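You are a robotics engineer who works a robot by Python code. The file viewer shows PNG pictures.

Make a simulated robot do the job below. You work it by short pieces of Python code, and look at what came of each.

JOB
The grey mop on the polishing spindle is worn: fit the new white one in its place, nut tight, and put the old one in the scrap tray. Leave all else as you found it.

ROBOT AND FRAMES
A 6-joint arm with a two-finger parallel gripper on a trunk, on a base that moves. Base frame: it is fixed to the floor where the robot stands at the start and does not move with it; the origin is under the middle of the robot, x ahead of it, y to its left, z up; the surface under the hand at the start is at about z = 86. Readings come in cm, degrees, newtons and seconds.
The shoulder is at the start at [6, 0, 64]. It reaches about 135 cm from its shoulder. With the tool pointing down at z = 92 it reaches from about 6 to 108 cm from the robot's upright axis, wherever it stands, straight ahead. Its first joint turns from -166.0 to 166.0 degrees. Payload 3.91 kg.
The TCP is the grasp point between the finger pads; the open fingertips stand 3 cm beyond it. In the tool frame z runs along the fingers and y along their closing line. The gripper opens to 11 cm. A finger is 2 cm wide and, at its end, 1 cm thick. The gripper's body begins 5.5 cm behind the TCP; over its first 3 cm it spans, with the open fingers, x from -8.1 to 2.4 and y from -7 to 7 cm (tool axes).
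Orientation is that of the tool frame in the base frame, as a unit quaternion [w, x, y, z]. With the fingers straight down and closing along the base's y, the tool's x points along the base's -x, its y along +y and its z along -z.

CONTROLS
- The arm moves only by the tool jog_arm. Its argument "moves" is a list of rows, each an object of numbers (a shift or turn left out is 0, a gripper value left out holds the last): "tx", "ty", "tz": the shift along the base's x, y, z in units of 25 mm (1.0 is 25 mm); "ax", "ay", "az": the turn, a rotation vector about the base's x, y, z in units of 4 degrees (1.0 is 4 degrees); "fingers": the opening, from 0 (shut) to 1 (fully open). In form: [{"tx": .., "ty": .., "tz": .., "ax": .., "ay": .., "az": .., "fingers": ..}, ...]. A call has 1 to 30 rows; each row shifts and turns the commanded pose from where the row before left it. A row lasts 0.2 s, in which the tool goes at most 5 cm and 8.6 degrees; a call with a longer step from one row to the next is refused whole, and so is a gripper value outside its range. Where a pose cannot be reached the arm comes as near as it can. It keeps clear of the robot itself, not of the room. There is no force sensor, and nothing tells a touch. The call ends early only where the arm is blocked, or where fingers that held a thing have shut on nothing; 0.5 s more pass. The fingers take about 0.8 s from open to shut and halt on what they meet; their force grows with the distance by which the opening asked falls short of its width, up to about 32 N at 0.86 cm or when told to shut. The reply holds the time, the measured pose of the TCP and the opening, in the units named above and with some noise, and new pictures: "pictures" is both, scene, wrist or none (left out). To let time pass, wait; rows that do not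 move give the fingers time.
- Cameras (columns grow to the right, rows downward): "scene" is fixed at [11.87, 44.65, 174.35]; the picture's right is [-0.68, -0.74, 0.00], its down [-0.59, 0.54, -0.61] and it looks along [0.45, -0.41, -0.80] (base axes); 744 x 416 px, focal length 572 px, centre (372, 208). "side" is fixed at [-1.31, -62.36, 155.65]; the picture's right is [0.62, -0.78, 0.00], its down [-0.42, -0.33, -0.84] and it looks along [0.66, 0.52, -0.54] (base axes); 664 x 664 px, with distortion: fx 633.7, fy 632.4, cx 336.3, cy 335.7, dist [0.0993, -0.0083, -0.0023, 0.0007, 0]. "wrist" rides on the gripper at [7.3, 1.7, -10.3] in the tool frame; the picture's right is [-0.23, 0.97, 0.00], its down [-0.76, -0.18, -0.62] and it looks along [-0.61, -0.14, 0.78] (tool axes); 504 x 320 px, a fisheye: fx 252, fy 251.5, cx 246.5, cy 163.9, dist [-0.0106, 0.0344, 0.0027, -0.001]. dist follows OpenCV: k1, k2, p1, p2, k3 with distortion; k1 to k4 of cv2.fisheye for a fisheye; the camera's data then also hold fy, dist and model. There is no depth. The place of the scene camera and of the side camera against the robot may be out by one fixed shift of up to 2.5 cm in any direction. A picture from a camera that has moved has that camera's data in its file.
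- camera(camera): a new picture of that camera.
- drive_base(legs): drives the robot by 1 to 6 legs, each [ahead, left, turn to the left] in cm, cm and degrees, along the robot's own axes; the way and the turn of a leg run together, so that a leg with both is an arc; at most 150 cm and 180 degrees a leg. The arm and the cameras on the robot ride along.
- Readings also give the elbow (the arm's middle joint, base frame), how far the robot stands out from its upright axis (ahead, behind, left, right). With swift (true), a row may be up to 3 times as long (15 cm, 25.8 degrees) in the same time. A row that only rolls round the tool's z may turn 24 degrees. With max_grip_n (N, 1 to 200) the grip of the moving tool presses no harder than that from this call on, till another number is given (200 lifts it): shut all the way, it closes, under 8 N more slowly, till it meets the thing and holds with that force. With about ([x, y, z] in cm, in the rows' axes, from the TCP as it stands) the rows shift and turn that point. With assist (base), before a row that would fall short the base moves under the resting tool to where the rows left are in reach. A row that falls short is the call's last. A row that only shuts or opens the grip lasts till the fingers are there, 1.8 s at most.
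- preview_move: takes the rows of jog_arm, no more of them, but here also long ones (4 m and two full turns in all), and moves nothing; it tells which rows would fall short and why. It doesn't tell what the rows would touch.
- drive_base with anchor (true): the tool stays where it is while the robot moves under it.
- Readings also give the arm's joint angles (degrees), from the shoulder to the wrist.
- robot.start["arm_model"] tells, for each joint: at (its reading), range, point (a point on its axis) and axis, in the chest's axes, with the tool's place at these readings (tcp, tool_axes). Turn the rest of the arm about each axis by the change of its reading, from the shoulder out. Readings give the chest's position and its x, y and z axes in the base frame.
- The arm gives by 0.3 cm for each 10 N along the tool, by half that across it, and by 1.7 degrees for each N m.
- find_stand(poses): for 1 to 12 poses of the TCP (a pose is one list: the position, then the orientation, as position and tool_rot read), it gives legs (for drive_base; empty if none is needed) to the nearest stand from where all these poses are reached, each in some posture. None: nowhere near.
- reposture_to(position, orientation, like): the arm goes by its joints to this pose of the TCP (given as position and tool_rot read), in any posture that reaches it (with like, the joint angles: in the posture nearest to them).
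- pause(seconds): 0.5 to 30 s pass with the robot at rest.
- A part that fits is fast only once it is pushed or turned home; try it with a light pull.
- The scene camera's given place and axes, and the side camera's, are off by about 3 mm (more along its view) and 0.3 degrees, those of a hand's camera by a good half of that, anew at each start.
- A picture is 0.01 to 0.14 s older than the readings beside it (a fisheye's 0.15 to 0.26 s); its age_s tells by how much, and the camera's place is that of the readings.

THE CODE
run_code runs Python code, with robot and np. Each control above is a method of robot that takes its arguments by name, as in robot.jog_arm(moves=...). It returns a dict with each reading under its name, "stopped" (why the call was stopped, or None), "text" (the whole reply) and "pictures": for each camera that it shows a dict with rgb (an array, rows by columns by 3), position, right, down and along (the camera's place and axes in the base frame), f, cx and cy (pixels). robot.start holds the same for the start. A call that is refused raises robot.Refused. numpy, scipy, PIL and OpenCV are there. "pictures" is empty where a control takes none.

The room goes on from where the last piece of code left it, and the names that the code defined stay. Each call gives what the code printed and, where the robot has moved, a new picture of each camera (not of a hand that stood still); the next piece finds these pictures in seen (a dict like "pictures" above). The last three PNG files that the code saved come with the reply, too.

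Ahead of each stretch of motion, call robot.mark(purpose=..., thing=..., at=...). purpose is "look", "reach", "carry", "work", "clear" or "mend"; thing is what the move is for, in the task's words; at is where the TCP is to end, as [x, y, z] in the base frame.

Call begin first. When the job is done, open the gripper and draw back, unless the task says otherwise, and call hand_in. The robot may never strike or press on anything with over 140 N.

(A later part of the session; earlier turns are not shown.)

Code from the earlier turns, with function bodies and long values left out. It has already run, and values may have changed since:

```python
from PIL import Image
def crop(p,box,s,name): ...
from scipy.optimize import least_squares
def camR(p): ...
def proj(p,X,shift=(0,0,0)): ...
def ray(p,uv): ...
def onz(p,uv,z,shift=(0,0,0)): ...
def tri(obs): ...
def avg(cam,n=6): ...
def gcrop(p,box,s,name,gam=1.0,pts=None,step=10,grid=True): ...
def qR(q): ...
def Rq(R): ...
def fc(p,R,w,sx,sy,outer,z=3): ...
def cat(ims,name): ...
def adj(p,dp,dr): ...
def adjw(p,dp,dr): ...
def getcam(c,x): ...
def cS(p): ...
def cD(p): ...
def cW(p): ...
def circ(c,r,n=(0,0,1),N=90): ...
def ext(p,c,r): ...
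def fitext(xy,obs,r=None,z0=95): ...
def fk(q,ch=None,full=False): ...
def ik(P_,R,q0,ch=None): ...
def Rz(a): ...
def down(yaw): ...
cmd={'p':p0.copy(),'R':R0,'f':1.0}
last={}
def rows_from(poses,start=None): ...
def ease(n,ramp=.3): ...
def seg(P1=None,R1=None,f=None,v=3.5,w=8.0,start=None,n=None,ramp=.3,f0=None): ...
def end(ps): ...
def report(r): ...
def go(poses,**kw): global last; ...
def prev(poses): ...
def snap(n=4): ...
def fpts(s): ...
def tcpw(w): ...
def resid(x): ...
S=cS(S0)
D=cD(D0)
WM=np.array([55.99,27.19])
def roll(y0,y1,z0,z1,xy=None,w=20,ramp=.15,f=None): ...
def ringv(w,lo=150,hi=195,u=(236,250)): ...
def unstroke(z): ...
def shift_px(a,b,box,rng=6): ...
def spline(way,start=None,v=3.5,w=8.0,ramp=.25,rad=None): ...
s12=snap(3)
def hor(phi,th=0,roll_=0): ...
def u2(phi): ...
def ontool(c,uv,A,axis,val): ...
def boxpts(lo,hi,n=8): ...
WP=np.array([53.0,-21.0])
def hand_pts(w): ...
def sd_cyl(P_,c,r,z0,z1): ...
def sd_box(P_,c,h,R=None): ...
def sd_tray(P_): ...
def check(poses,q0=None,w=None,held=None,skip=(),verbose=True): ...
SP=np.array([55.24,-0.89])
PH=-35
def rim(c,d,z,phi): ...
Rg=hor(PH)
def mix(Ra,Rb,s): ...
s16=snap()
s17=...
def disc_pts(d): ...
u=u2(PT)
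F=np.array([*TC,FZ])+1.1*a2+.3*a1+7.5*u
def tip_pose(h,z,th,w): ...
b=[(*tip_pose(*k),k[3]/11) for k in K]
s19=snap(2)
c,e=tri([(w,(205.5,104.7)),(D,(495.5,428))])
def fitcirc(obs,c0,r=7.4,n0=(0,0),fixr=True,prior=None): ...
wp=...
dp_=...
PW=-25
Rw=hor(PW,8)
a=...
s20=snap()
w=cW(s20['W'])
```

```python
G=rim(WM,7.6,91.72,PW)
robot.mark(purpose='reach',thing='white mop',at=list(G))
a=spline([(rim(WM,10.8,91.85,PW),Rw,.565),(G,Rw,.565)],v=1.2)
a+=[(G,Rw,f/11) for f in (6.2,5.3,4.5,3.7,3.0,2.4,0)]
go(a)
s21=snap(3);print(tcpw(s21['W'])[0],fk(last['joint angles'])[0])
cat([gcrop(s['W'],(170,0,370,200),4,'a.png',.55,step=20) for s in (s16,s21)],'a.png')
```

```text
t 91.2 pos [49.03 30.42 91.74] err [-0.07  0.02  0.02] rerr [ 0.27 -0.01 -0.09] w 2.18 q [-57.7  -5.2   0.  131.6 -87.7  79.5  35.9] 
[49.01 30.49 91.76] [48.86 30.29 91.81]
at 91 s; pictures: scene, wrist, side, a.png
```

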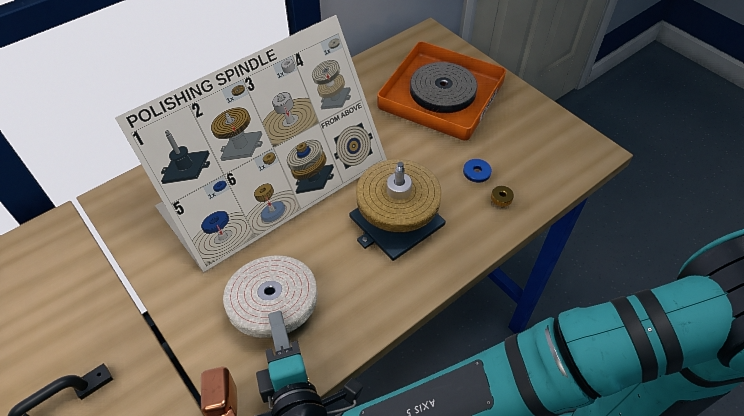

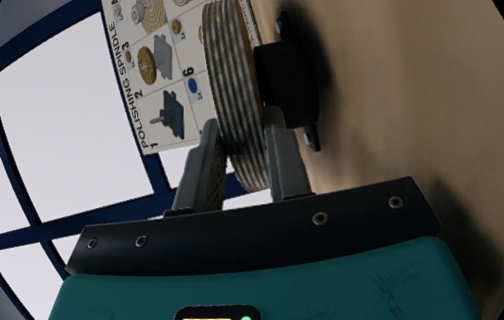

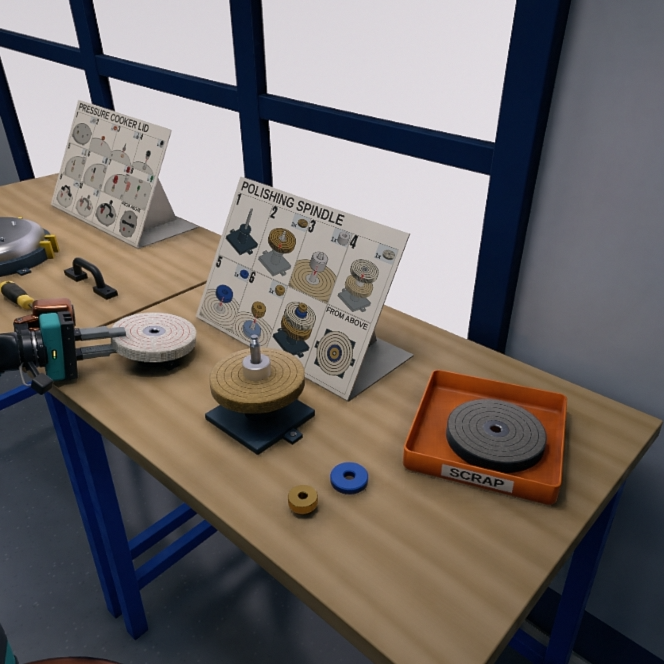

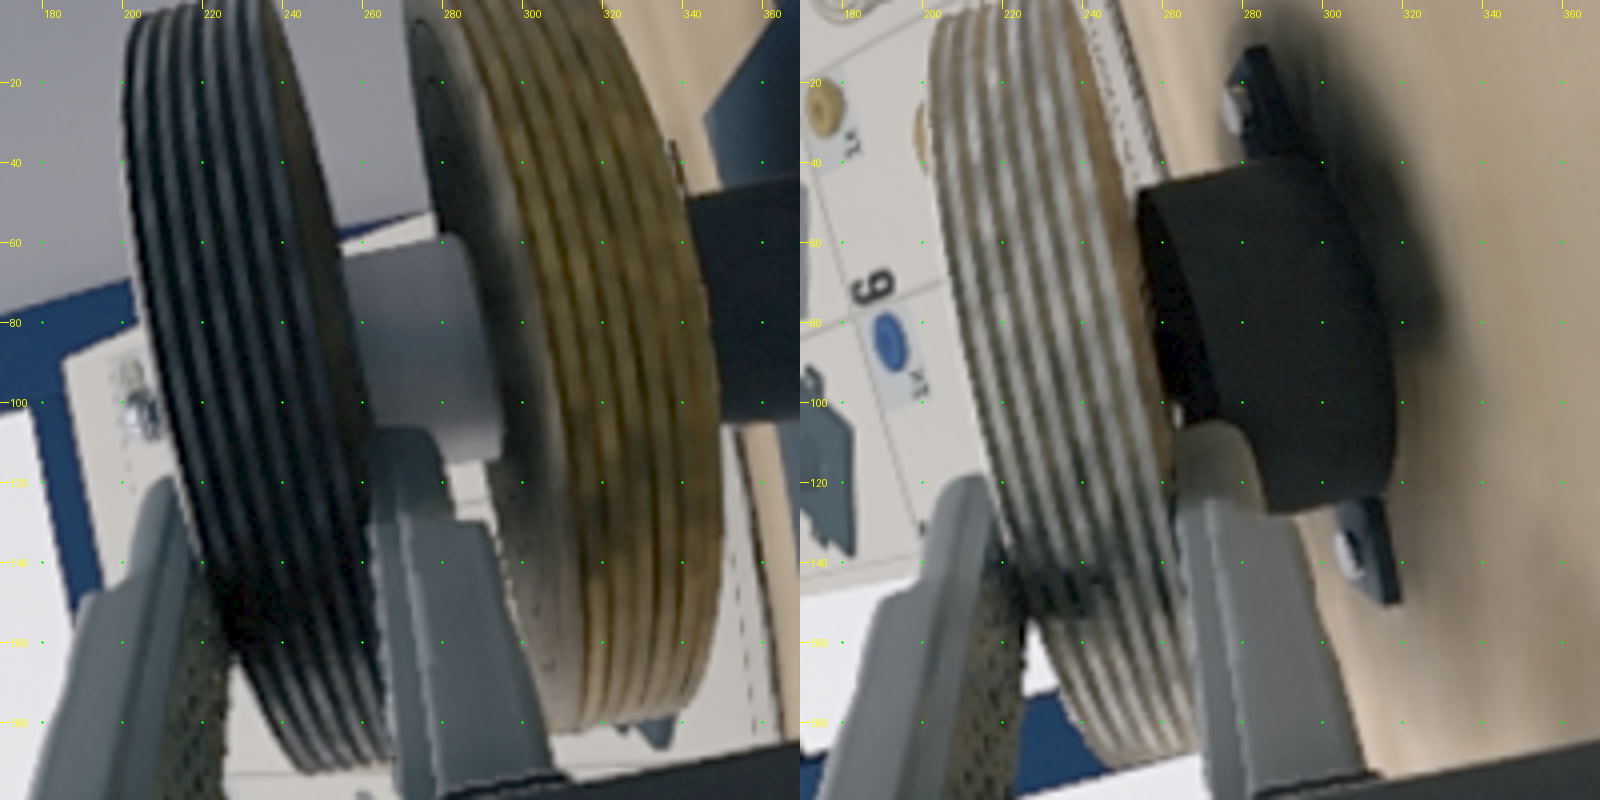

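```python
DZ=7.9
def dpose(c,R): return (np.array(c,float)-R.apply([0,0,DZ]),R)
c0=G+Rw.apply([0,0,DZ]);print(c0)
a=spline([(*dpose(c0+[0,0,2.5],hor(PW,5)),None,1.0),(*dpose(c0+[0,-4,11],hor(-27,1)),None),(*dpose([55.5,12,106.5],hor(-31,0)),None),(*dpose([*SP,106.5],Rg),None),(*dpose([*SP,104.4],Rg),None,1.2)],v=3.5,w=5,ramp=.15)
check(a,held=disc_pts(DZ),skip=('top','white'))
robot.mark(purpose='carry',thing='white mop',at=list(rim(SP,DZ,98.85,PH)))
go(a)
s22=snap(6);print(tcpw(s22['W'])[0],fk(last['joint angles'])[0])
def hubv(s,z,nm):
    out=[]
    for k,c in (('S',S),('D',D)):
        uu=proj(c,[*SP,z])[0].astype(int)
        out.append(gcrop(s[k],(uu[0]-20,uu[1]-16,uu[0]+20,uu[1]+16),16,nm,1.0,pts=proj(c,np.r_[circ([*SP,z],1.95,N=40),circ([*SP,z],.92,N=20)]),step=5))
    return out
def vcat(ims,name):
    im=Image.new('RGB',(max(i.width for i in ims),sum(i.height for i in ims)));y=0
    for i in ims: im.paste(i,(0,y)); y+=i.height
    im.save(name);return im
A_=hubv(s16,99.95,'a.png');B_=hubv(s22,105.4,'a.png')
cat([vcat([A_[0],B_[0]],'a.png'),vcat([A_[1],B_[1]],'a.png')],'a.png')
cat([gcrop(s['W'],(170,0,370,200),4,'b.png',.55,step=20) for s in (s17,s22)],'b.png')
```

```text
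[56.19 27.1  90.62]
0 [49.1 30.4 92.1] [-58.  -5. 131. -88.  80.  36.] table:0.9 chart:6.6 brown:13.0
1 [49.1 30.4 92.9] [-58.  -5. 131. -89.  80.  35.] table:1.6 chart:7.0 brown:13.0
2 [49.1 30.  94.5] [-57.  -6. 131. -90.  81.  34.] table:3.0 chart:7.9 brown:12.6
3 [49.1 28.8 97.2] [-57.  -8. 130. -91.  82.  32.] table:5.6 chart:9.4 brown:11.4
4 [ 49.1  27.3 100.2] [-56. -10. 129. -92.  82.  29.] table:8.4 brown:10.3 chart:11.0
5 [ 49.1  24.9 102.4] [-54. -13. 129. -93.  82.  26.] brown:9.2 table:10.6 chart:12.2
6 [ 49.   21.8 103.9] [-52. -15. 130. -93.  81.  24.] brown:8.3 shaft:10.7 table:12.0
7 [ 48.8  18.7 105.3] [-49. -18. 130. -94.  80.  22.] shaft:7.6 brown:8.8 table:13.4
8 [ 48.8  15.4 106.3] [-46. -21. 131. -95.  78.  21.] shaft:4.9 brown:9.8 chart:14.2
9 [ 48.7  12.  106.5] [-42. -23. 132. -95.  75.  20.] shaft:3.1 brown:9.9 chart:14.2
10 [ 48.8   8.5 106.5] [-38. -25. 134. -96.  72.  20.] shaft:3.5 brown:9.1 chart:14.0
11 [ 48.8   5.3 106.4] [-33. -27. 135. -97.  69.  19.] shaft:5.7 brown:8.5 chart:13.9
12 [ 48.8   3.7 105.8] [-31. -27. 136. -98.  67.  20.] shaft:4.7 brown:7.8 chart:13.5
13 [ 48.8   3.6 104.8] [-31. -27. 137. -99.  67.  21.] shaft:4.4 brown:6.9 table:12.8
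14 [ 48.8   3.6 104.4] [-31. -27. 137. -99.  67.  22.] shaft:4.4 brown:6.4 table:12.4
t 95.2 pos [ 48.72   3.48 104.4 ] err [-0.05 -0.16  0.  ] rerr [ 0.04 -0.07  0.02] w 2.18 q [-30.5 -27.2   0.  137.2 -99.   67.   21.9] 
[ 48.64   3.56 104.36] [ 48.57   3.53 104.47]
at 95 s; pictures: scene, wrist, side, a.png, b.png
```

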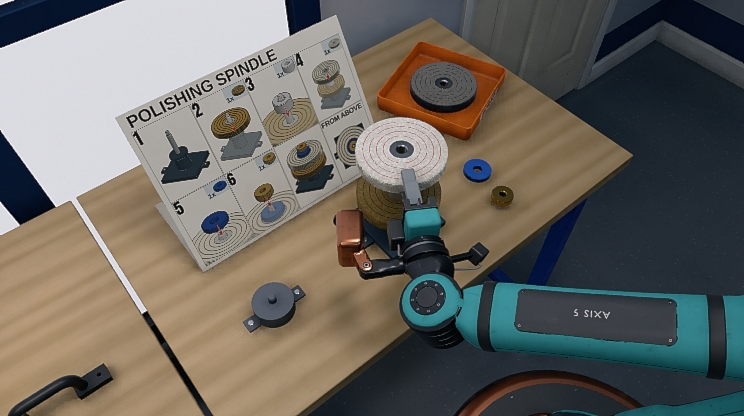

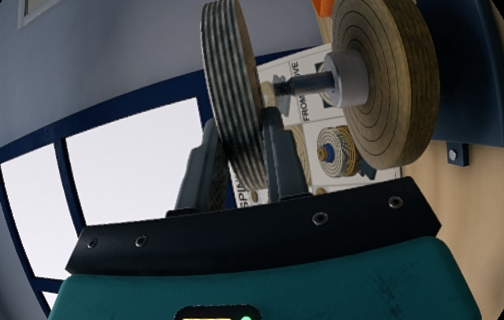

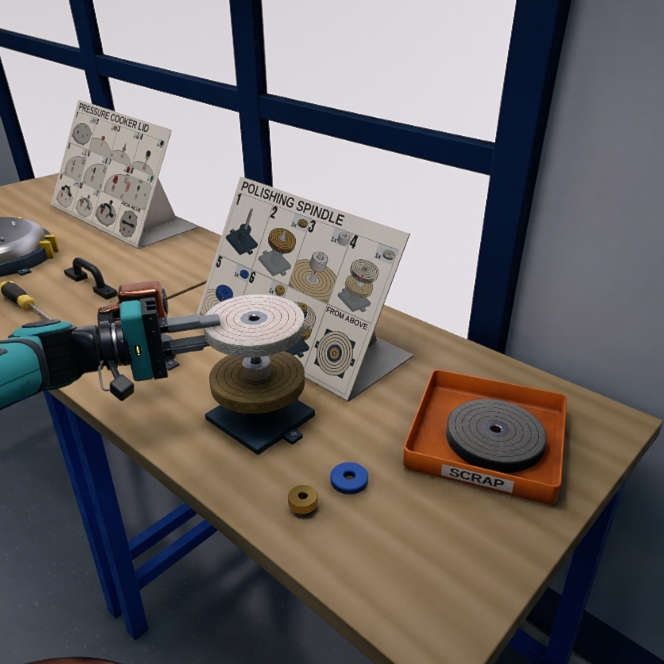

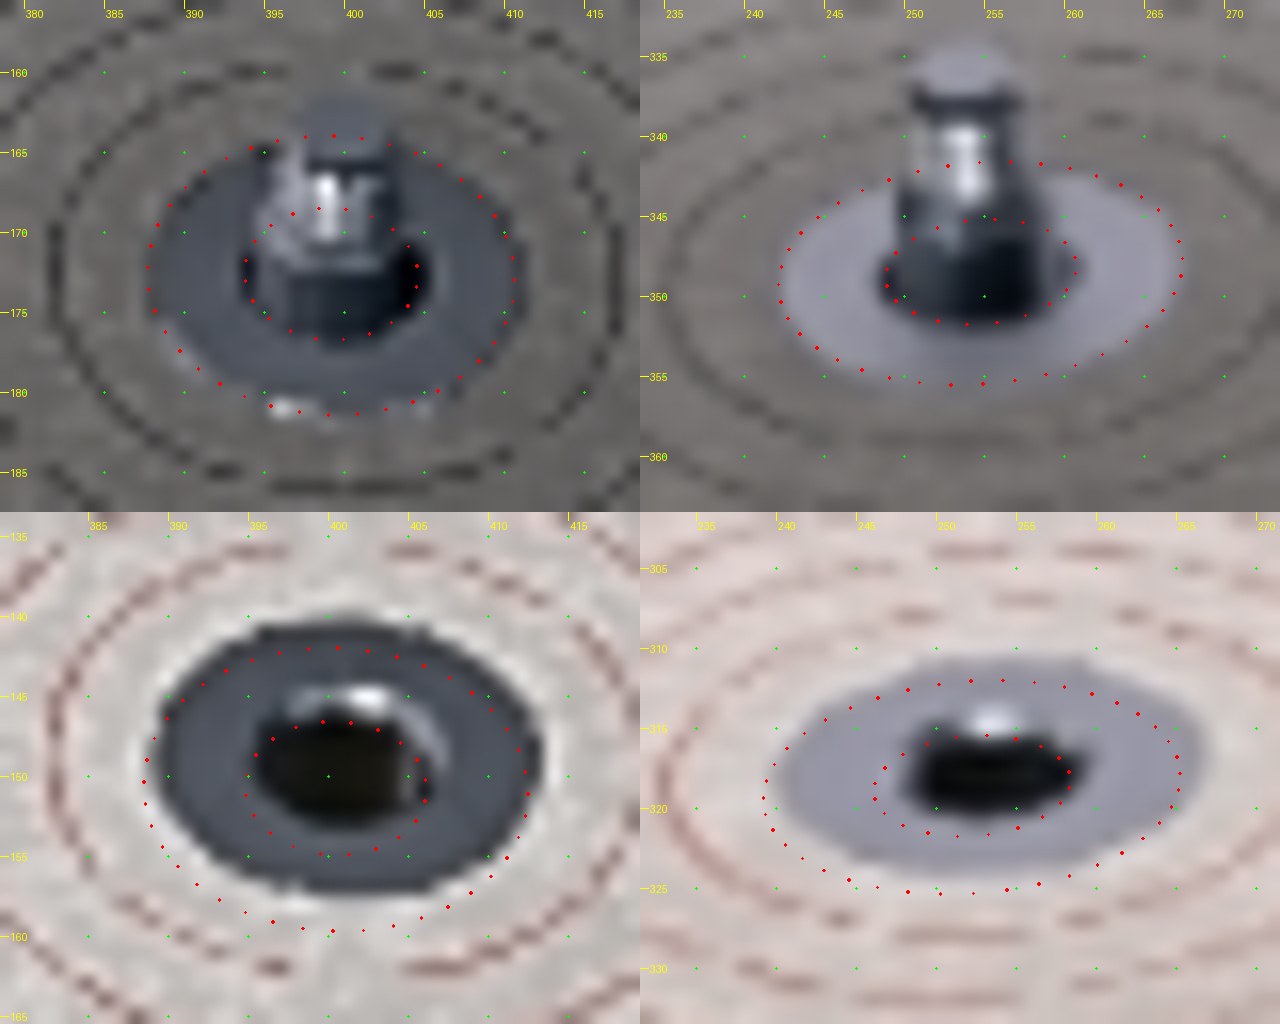

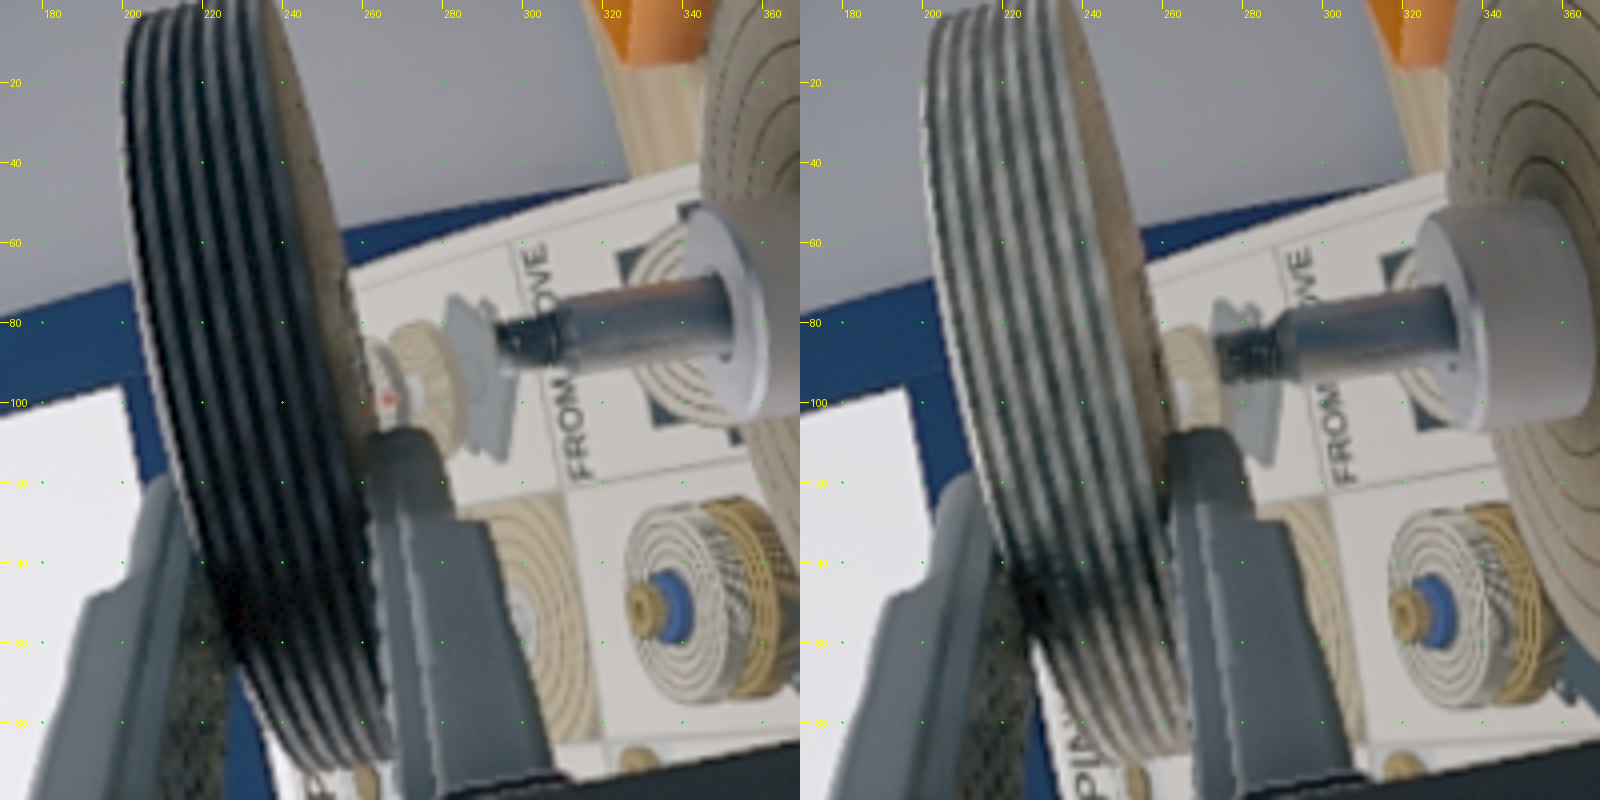

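```python
hw=tri([(S,(401.1,148.8)),(D,(253.45,317.45))]);print(hw)
tp_=tri([(S,(399.8,163.5)),(D,(253.9,335.7))]);print(tp_)
print(tri([(S,(398.9,181.4)),(D,(255.7,360.9))]),tri([(S,(399.5,172.6)),(D,(254.8,348.9))]))
print(cmd['R'].inv().apply(hw[0]-cmd['p']))
```

```text
(array([ 55.31,  -1.09, 105.65]), [0.0, 0.0])
(array([ 55.24,  -0.89, 102.3 ]), [0.02, 0.02])
(array([55.2 , -0.9 , 97.62]), [0.01, 0.01]) (array([55.2 , -0.93, 99.92]), [0.01, 0.01])
[ 0.12 -1.25  8.08]
at 95 s; pictures: none, as the robot has not moved
```

```python
Pc=cmd['p']+[-.09,.19,0]
robot.mark(purpose='carry',thing='white mop',at=[*Pc[:2],98.78])
a=spline([([*Pc[:2],103.8],Rg,None),([*Pc[:2],98.78],Rg,None)],v=.6,ramp=.15,rad=.3)
go(a)
s23=snap(4);print(tcpw(s23['W'])[0],fk(last['joint angles'])[0])
A_=hubv(s16,99.95,'a.png');B_=hubv(s23,99.95,'a.png')
cat([vcat([A_[0],B_[0]],'a.png'),vcat([A_[1],B_[1]],'a.png')],'a.png')
cat([gcrop(s['W'],(170,0,370,200),4,'b.png',.55,step=20) for s in (s16,s23)],'b.png')
```

```text
t 97.8 pos [48.69  3.77 98.81] err [ 0.01 -0.06  0.03] rerr [-0.07 -0.04 -0.09] w 2.18 q [ -31.1  -24.7    0.   142.  -101.6   69.    29.4] 
[48.48  3.68 98.92] [48.52  3.84 98.82]
at 98 s; pictures: scene, wrist, side, a.png, b.png
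```

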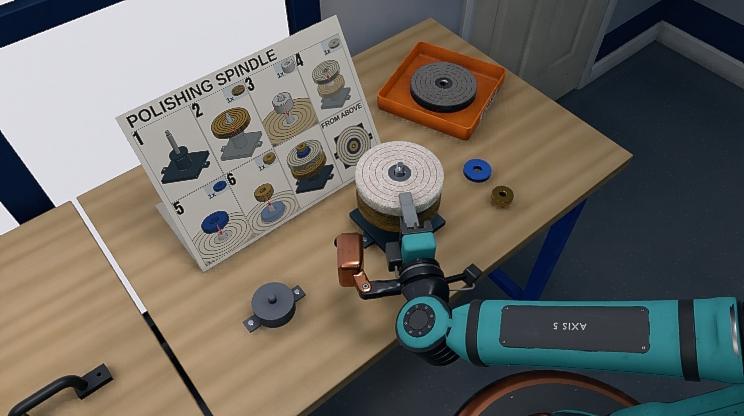

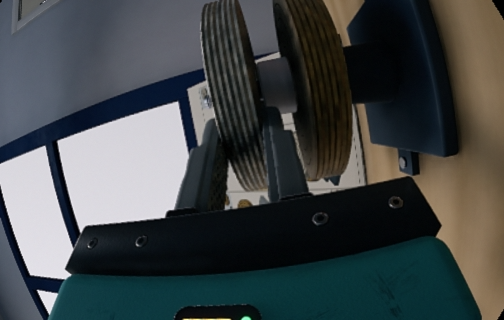

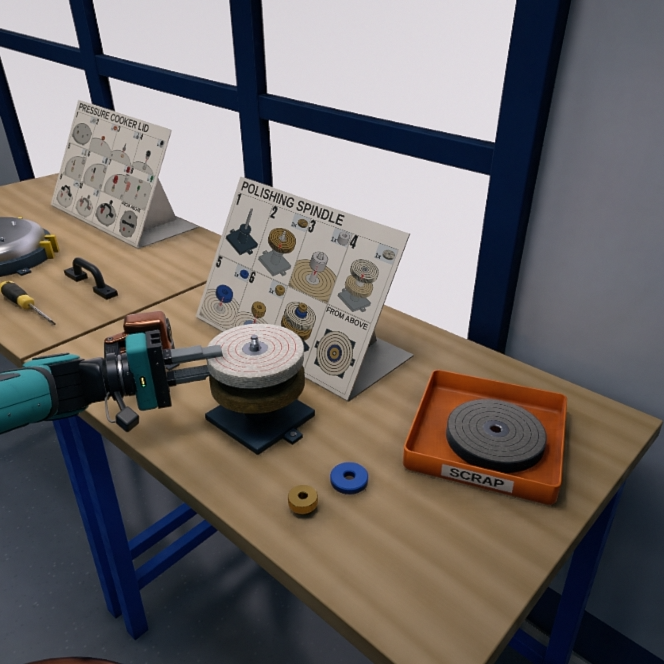

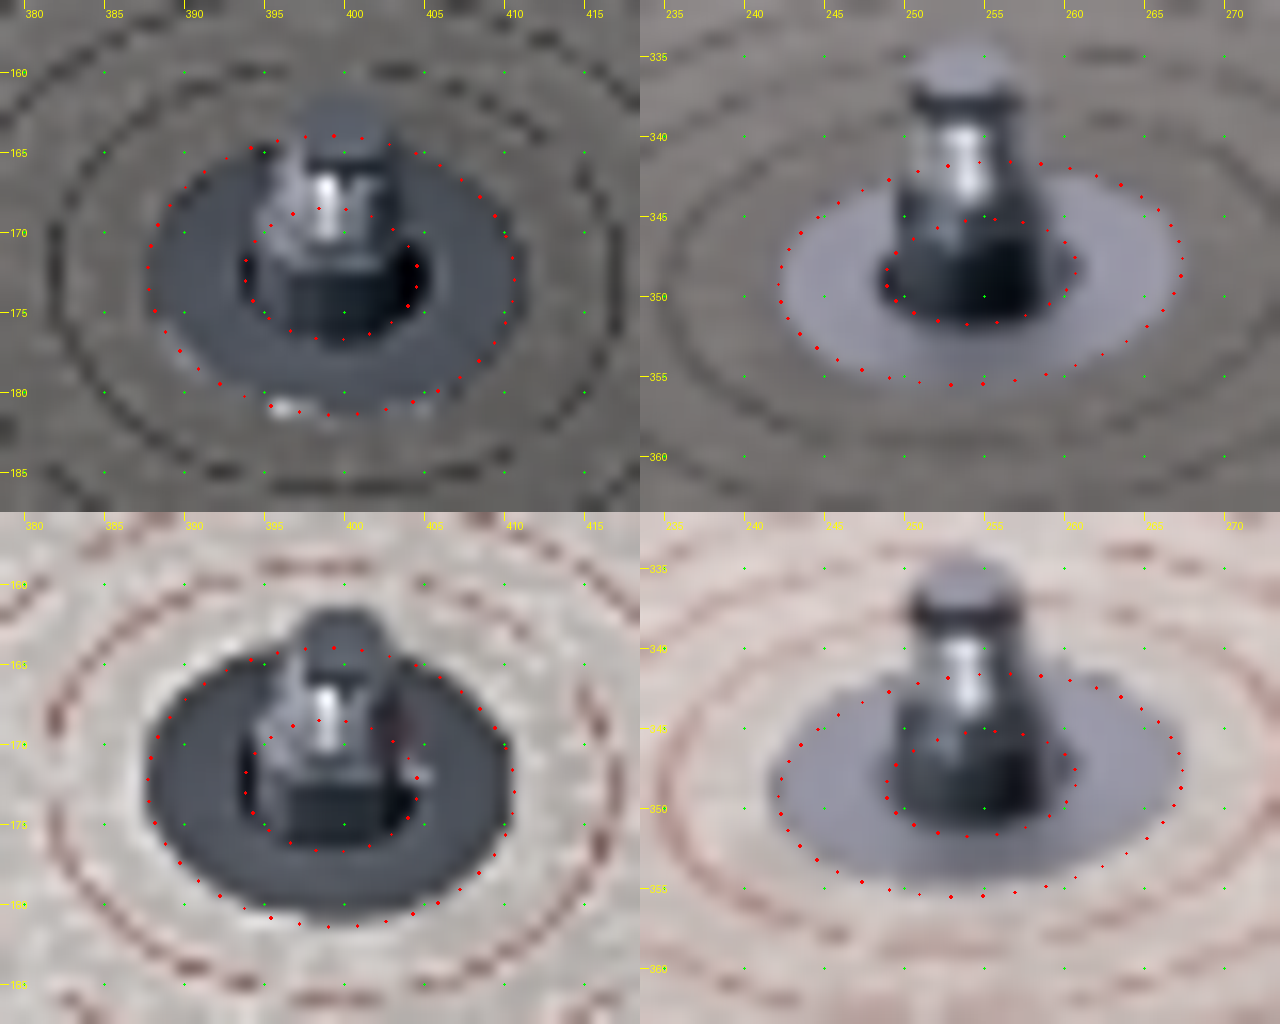

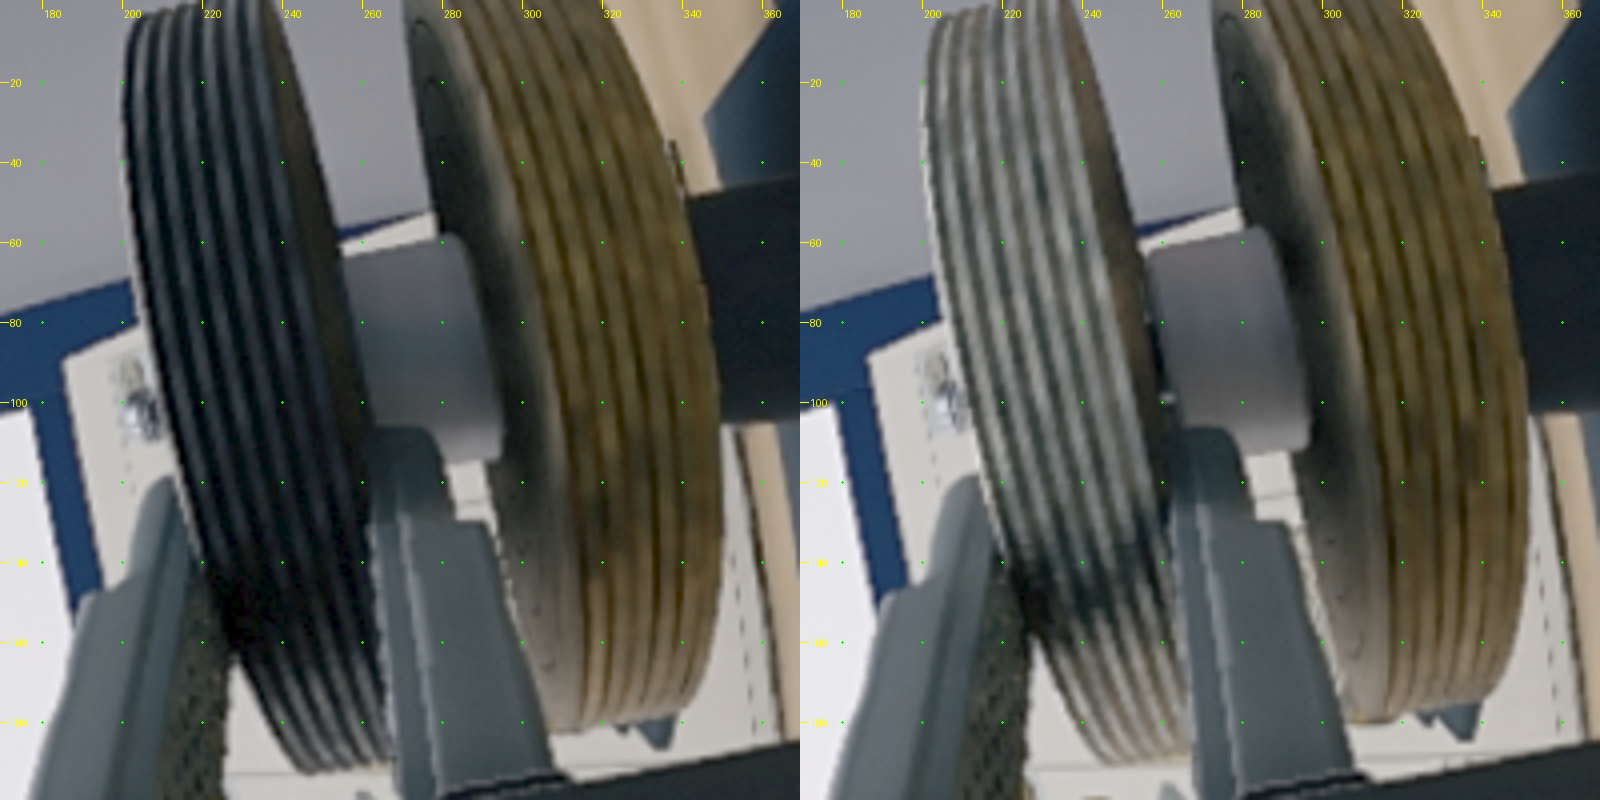

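```python
P1=np.array([*Pc[:2],98.62])
robot.mark(purpose='carry',thing='white mop',at=list(P1))
go([(P1,Rg,None),(P1,Rg,None),(P1,Rg,None),(P1,Rg,.31)])
s24=snap(3)
a=spline([(rim(SP,11.6,98.7,PH),Rg,.31,1.6),(rim(SP,15,100.5,PH),mix(down(120),Rg,.92),.31),([44.5,-5,106],mix(down(120),Rg,.5),.45),([49,-17,104],mix(down(120),Rg,.17),.6),([*WP,95],down(120),.66),([*WP,92.5],down(120),.66,2)],v=4,w=7,ramp=.2)
check(a,skip=('white',))
robot.mark(purpose='clear',thing='white mop',at=list(rim(SP,11.6,98.7,PH)))
robot.mark(purpose='reach',thing='blue washer',at=[*WP,89.1])
go(a)
s25=snap(4);print(tcpw(s25['W'])[0],fk(last['joint angles'])[0])
w=cW(s25['W'])
gcrop(w,(185,50,305,170),7,'a.png',.5,pts=proj(w,np.r_[circ([*WP,87.15],2.75),circ([*WP,87.4],.93,N=20)]))
cat([gcrop(s20['S'],(455,148,500,193),14,'b.png',.6,step=5),gcrop(s20['D'],(327,455,372,500),14,'b.png',.6,step=5)],'b.png')
cat([gcrop(s['W'],(170,0,370,200),4,'c.png',.55,step=20) for s in (s16,s24)],'c.png')
```

```text
t 98.9 pos [48.75  3.78 98.65] err [ 0.07 -0.05  0.03] rerr [-0.07 -0.04 -0.09] w 3.38 q [ -31.1  -24.6    0.   142.  -101.6   69.1   29.6] 
0 [48.3  4.1 98.6] [ -32.  -25.  142. -101.   69.   29.] top:0.3 brown:0.5 shaft:5.0
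1 [47.7  4.5 98.6] [ -33.  -25.  142. -100.   71.   29.] top:0.4 brown:0.5 shaft:5.8
2 [46.7  5.1 98.7] [-35. -26. 143. -99.  72.  28.] top:0.5 brown:0.6 table:6.7
3 [45.1  6.2 99.2] [-38. -27. 142. -96.  73.  24.] top:2.2 brown:2.4 table:7.4
4 [ 43.5   6.9 100.3] [-41. -31. 141. -90.  71.  16.] top:4.1 brown:4.6 table:8.9
5 [ 43.2   5.8 101.3] [-38. -34. 139. -84.  64.   5.] top:4.1 brown:4.8 shaft:9.8
6 [ 43.4   3.8 102.2] [-32. -36. 137. -76.  56.  -7.] top:3.4 brown:4.5 shaft:8.6
7 [ 43.7   1.8 103.1] [-24. -37. 135. -66.  48. -23.] top:2.9 brown:4.6 shaft:7.6
8 [ 43.9  -0.2 103.9] [-16. -38. 132. -51.  43. -41.] top:2.7 brown:5.2 shaft:7.0
9 [ 44.2  -2.1 104.8] [ -8. -37. 129. -35.  41. -63.] top:3.1 brown:6.0 shaft:6.9
10 [ 44.4  -4.1 105.5] [ -1. -36. 126. -19.  43. -82.] top:3.9 brown:7.0 shaft:7.1
11 [ 45.   -6.3 105.7] [  6. -34. 123.  -8.  48. -98.] top:4.9 shaft:7.2 brown:7.6
12 [ 45.9  -8.7 105.4] [  12.  -31.  121.   -1.   52. -111.] top:4.9 shaft:7.6 brown:8.0
13 [ 46.8 -11.1 105. ] [  17.  -27.  118.    3.   58. -120.] top:4.6 shaft:8.7 brown:8.8
14 [ 47.7 -13.4 104.6] [  20.  -24.  115.    5.   64. -127.] top:5.0 brown:8.8 shaft:10.1
15 [ 48.6 -15.8 104.1] [  22.  -20.  112.    5.   69. -133.] top:5.9 brown:8.9 shaft:9.9
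16 [ 49.8 -17.7 102.2] [  24.  -16.  111.    4.   73. -137.] top:6.1 brown:8.3 shaft:9.1
17 [ 51.3 -19.3  98.9] [  24.  -12.  111.    2.   75. -141.] top:3.4 nut:7.2 brown:7.7
18 [ 52.5 -20.5  95.9] [  24.   -9.  111.    1.   76. -143.] top:1.9 nut:5.0 brown:5.2
19 [ 52.9 -20.9  94.1] [  24.   -7.  111.    0.   76. -144.] top:2.0 brown:3.7 washer:3.8
20 [ 53. -21.  93.] [  24.   -7.  112.   -0.   75. -144.] top:2.0 washer:2.9 brown:2.9
21 [ 53.  -21.   92.5] [  24.   -7.  112.   -0.   74. -144.] top:2.0 washer:2.4 brown:2.6
t 103.7 pos [ 52.9  -21.14  92.49] err [-0.1  -0.14 -0.01] rerr [-0.   -0.    0.16] w 7.26 q [  24.2   -7.     0.   112.6    0.    74.5 -144.3] 
[ 52.89 -21.12  92.5 ] [ 52.67 -21.    92.62]
at 104 s; pictures: scene, wrist, side, a.png, b.png, c.png
```

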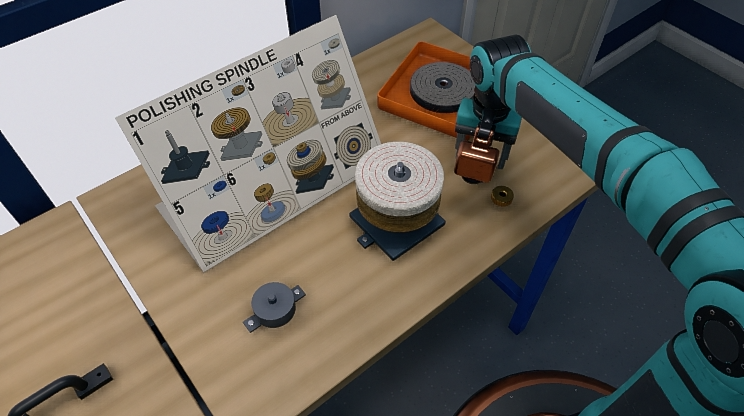

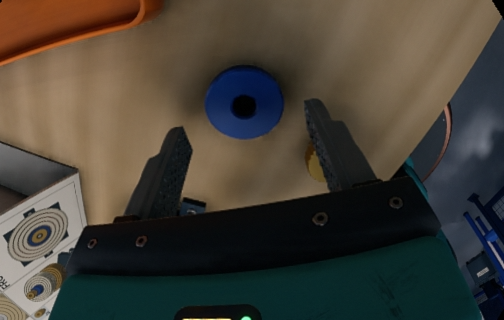

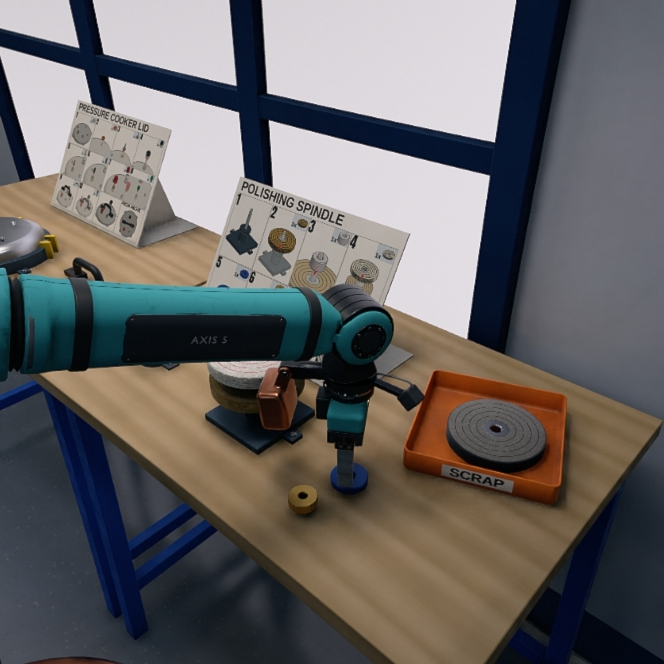

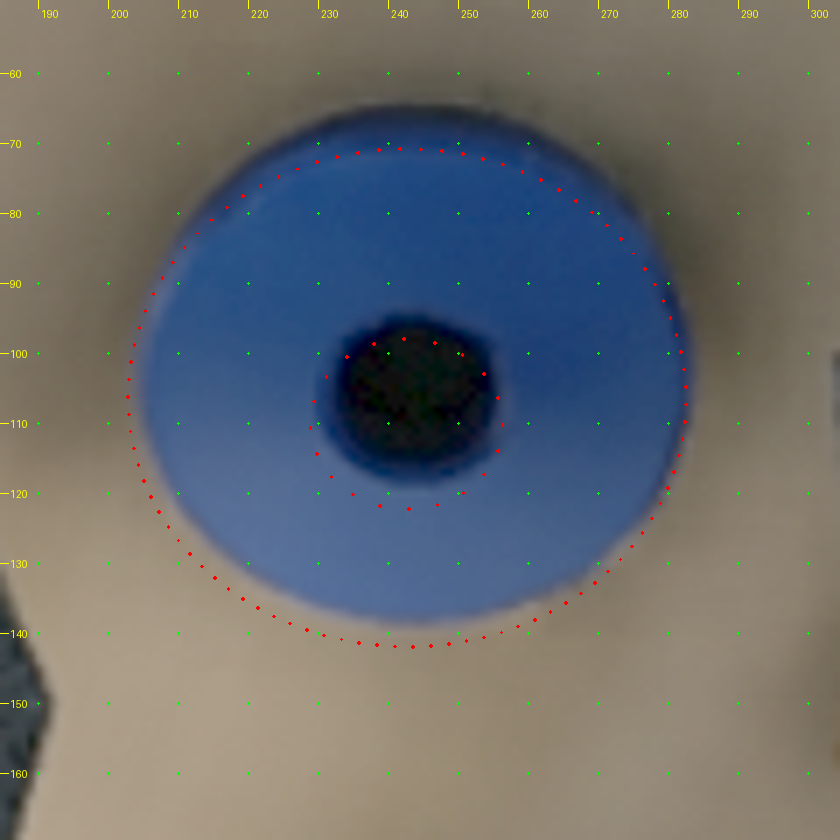

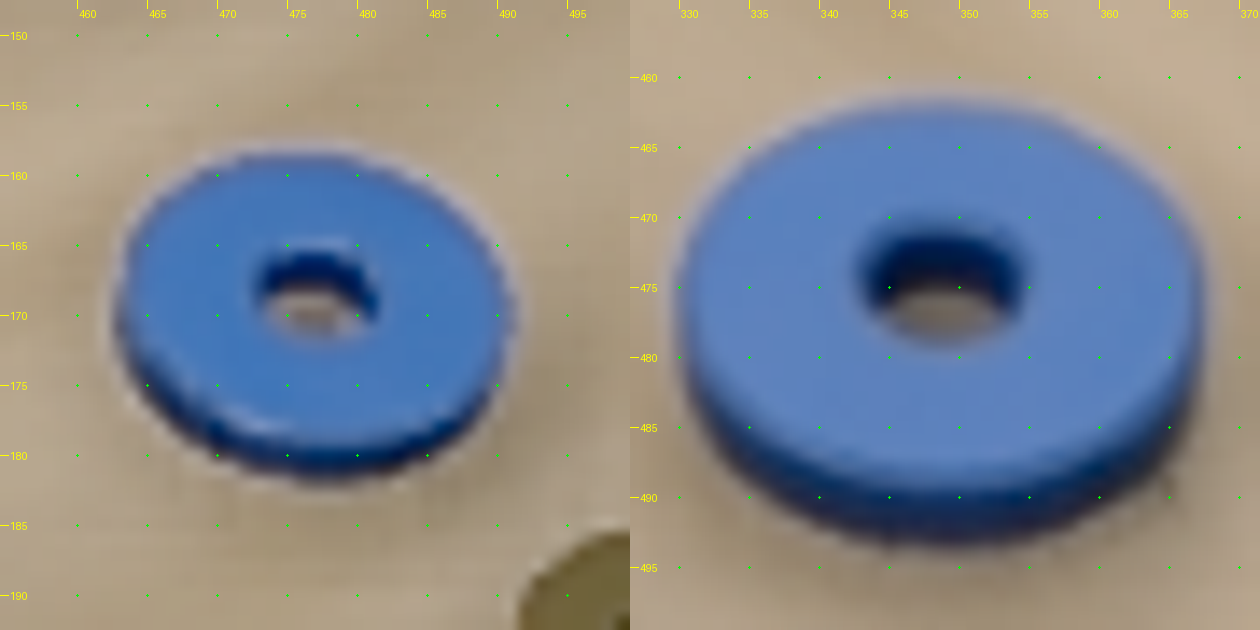

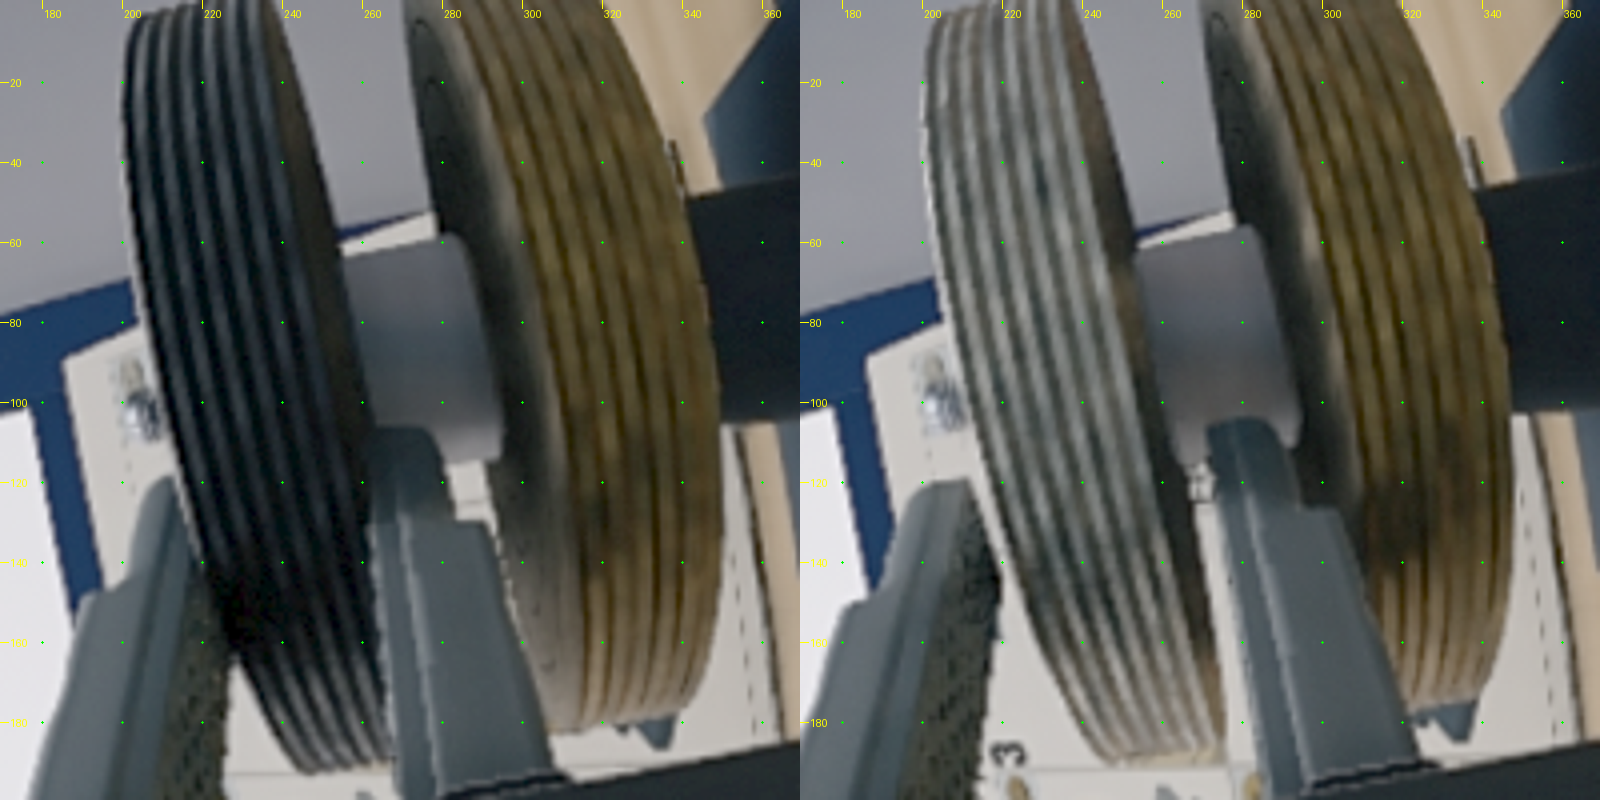

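```python
c,e=tri([(S,(477,168.6)),(D,(348.7,474.8)),(w,(243.3,106.7))]);print(c,e)
zg=float(np.clip(c[2]+(102.88-101.14),88.72,88.95));print(zg)
robot.mark(purpose='reach',thing='blue washer',at=[*WP,zg])
a=seg([*WP,zg],f=.62,v=1.3)
go(a+[(*end(a),None),(*end(a),0.0)])
s26=snap(3)
assert 5.2<last['width']<5.8
robot.mark(purpose='carry',thing='blue washer',at=[*SP,102.88])
a=spline([([*WP,93],down(120),None,2.5),([*WP,104],down(120),None),([54,-14,108],down(120),None),([*SP,108],down(120),None),([*SP,105.9],down(120),None,1.2)],v=4)
go(a)
s27=snap(4);print(tcpw(s27['W'])[0],fk(last['joint angles'])[0])
cat([gcrop(s['W'],(185,70,305,190),6,'a.png',.6) for s in (s12,s27)],'a.png')
cat(hubv(s27,105.9-1.74,'b.png'),'b.png')
```

```text
[ 53.   -21.17  87.12] [0.0, 0.01, 0.02]
88.85520705757207
t 105.9 pos [ 53.07 -21.2   89.17] err [ 0.07 -0.2   0.31] rerr [-0.   -0.    0.16] w 5.52 q [  24.2   -6.2    0.   115.6    0.    70.6 -144.3] 
t 109.3 pos [ 55.29  -0.95 105.93] err [ 0.05 -0.06  0.03] rerr [-0.   -0.    0.16] w 5.52 q [   1.1   -9.9    0.   101.2    0.1   88.7 -121.2] 
[ 55.28  -0.91 105.96] [ 55.06  -0.89 106.05]
at 109 s; pictures: scene, wrist, side, a.png, b.png
```

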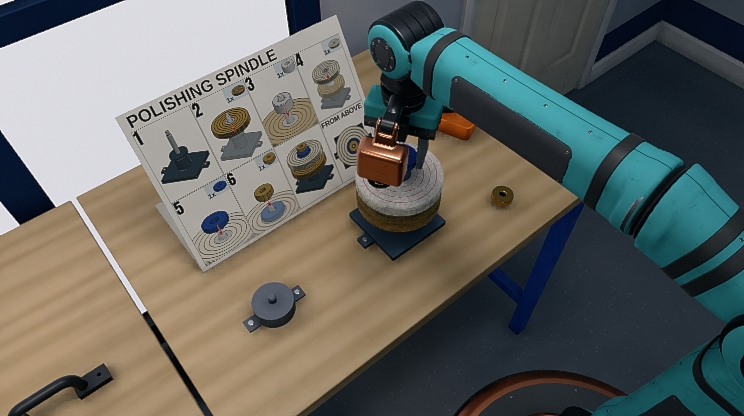

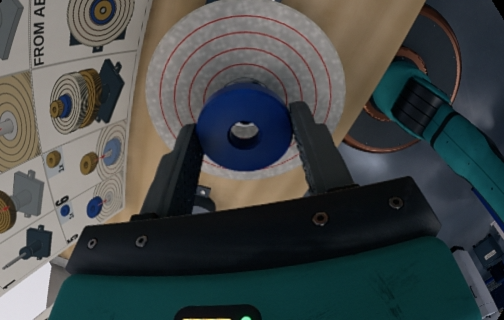

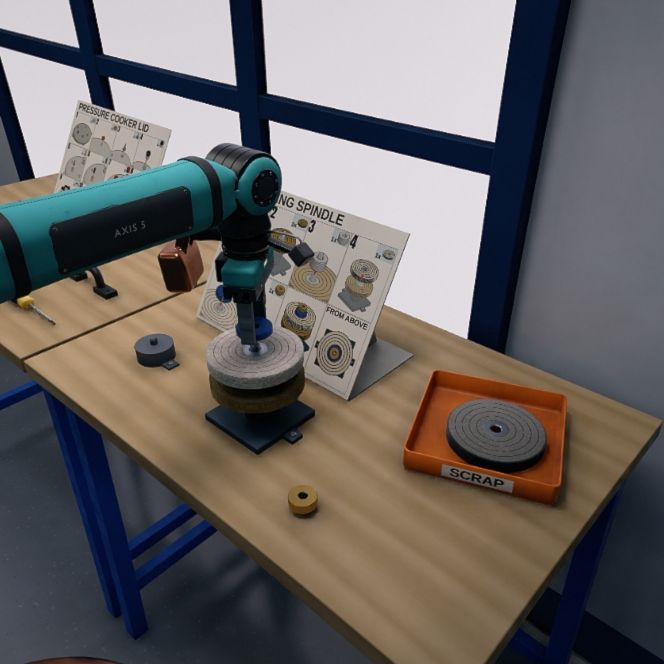

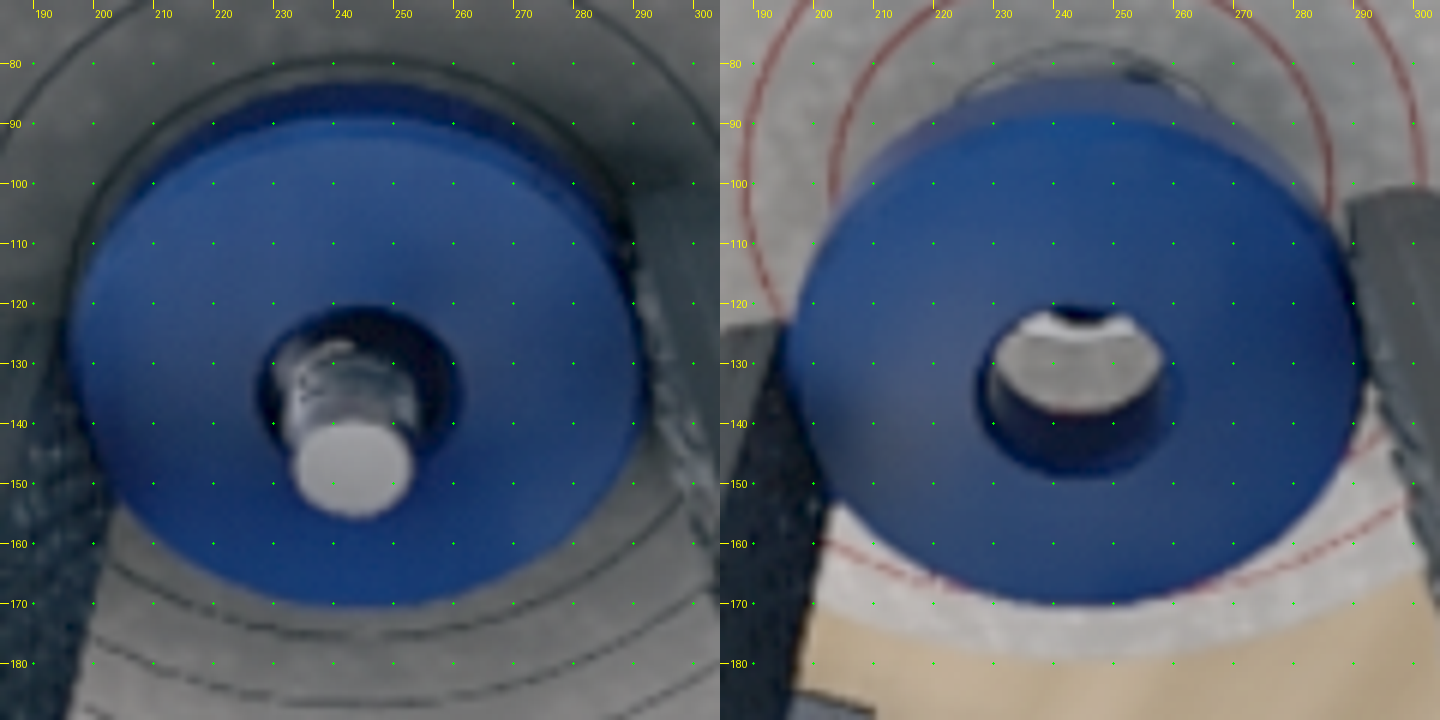

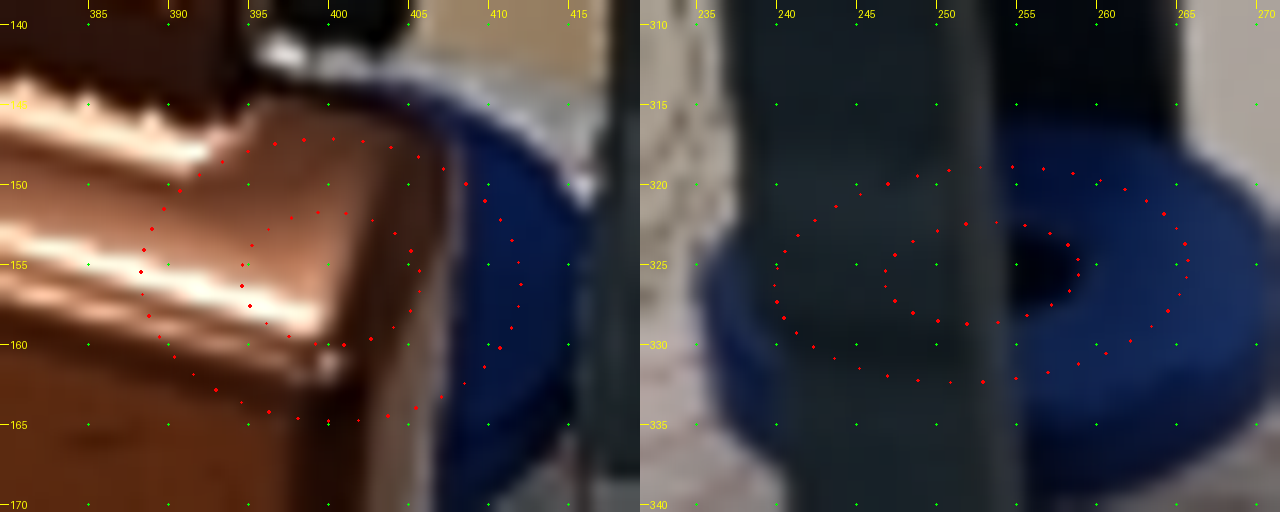

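```python
robot.mark(purpose='carry',thing='blue washer',at=[*SP,102.8])
SP=np.array([55.22,-0.89])
go(seg([*SP,102.8],v=.7))
s28=snap(4);print(tcpw(s28['W'])[0],fk(last['joint angles'])[0])
cat([gcrop(s['W'],(185,70,305,190),6,'a.png',.6) for s in (s12,s28)],'a.png')
cat([gcrop(s['D'],(220,295,290,370),10,'b.png',.6) for s in (s12,s28)],'b.png')
```

```text
t 110.9 pos [ 55.26  -1.   102.94] err [ 0.04 -0.11  0.14] rerr [0.16 0.04 0.16] w 5.52 q [   1.2  -10.1    0.   104.6    0.1   85.5 -121.3] 
[ 55.27  -0.9  102.82] [ 54.95  -0.97 102.97]
at 111 s; pictures: scene, wrist, side, a.png, b.png
```

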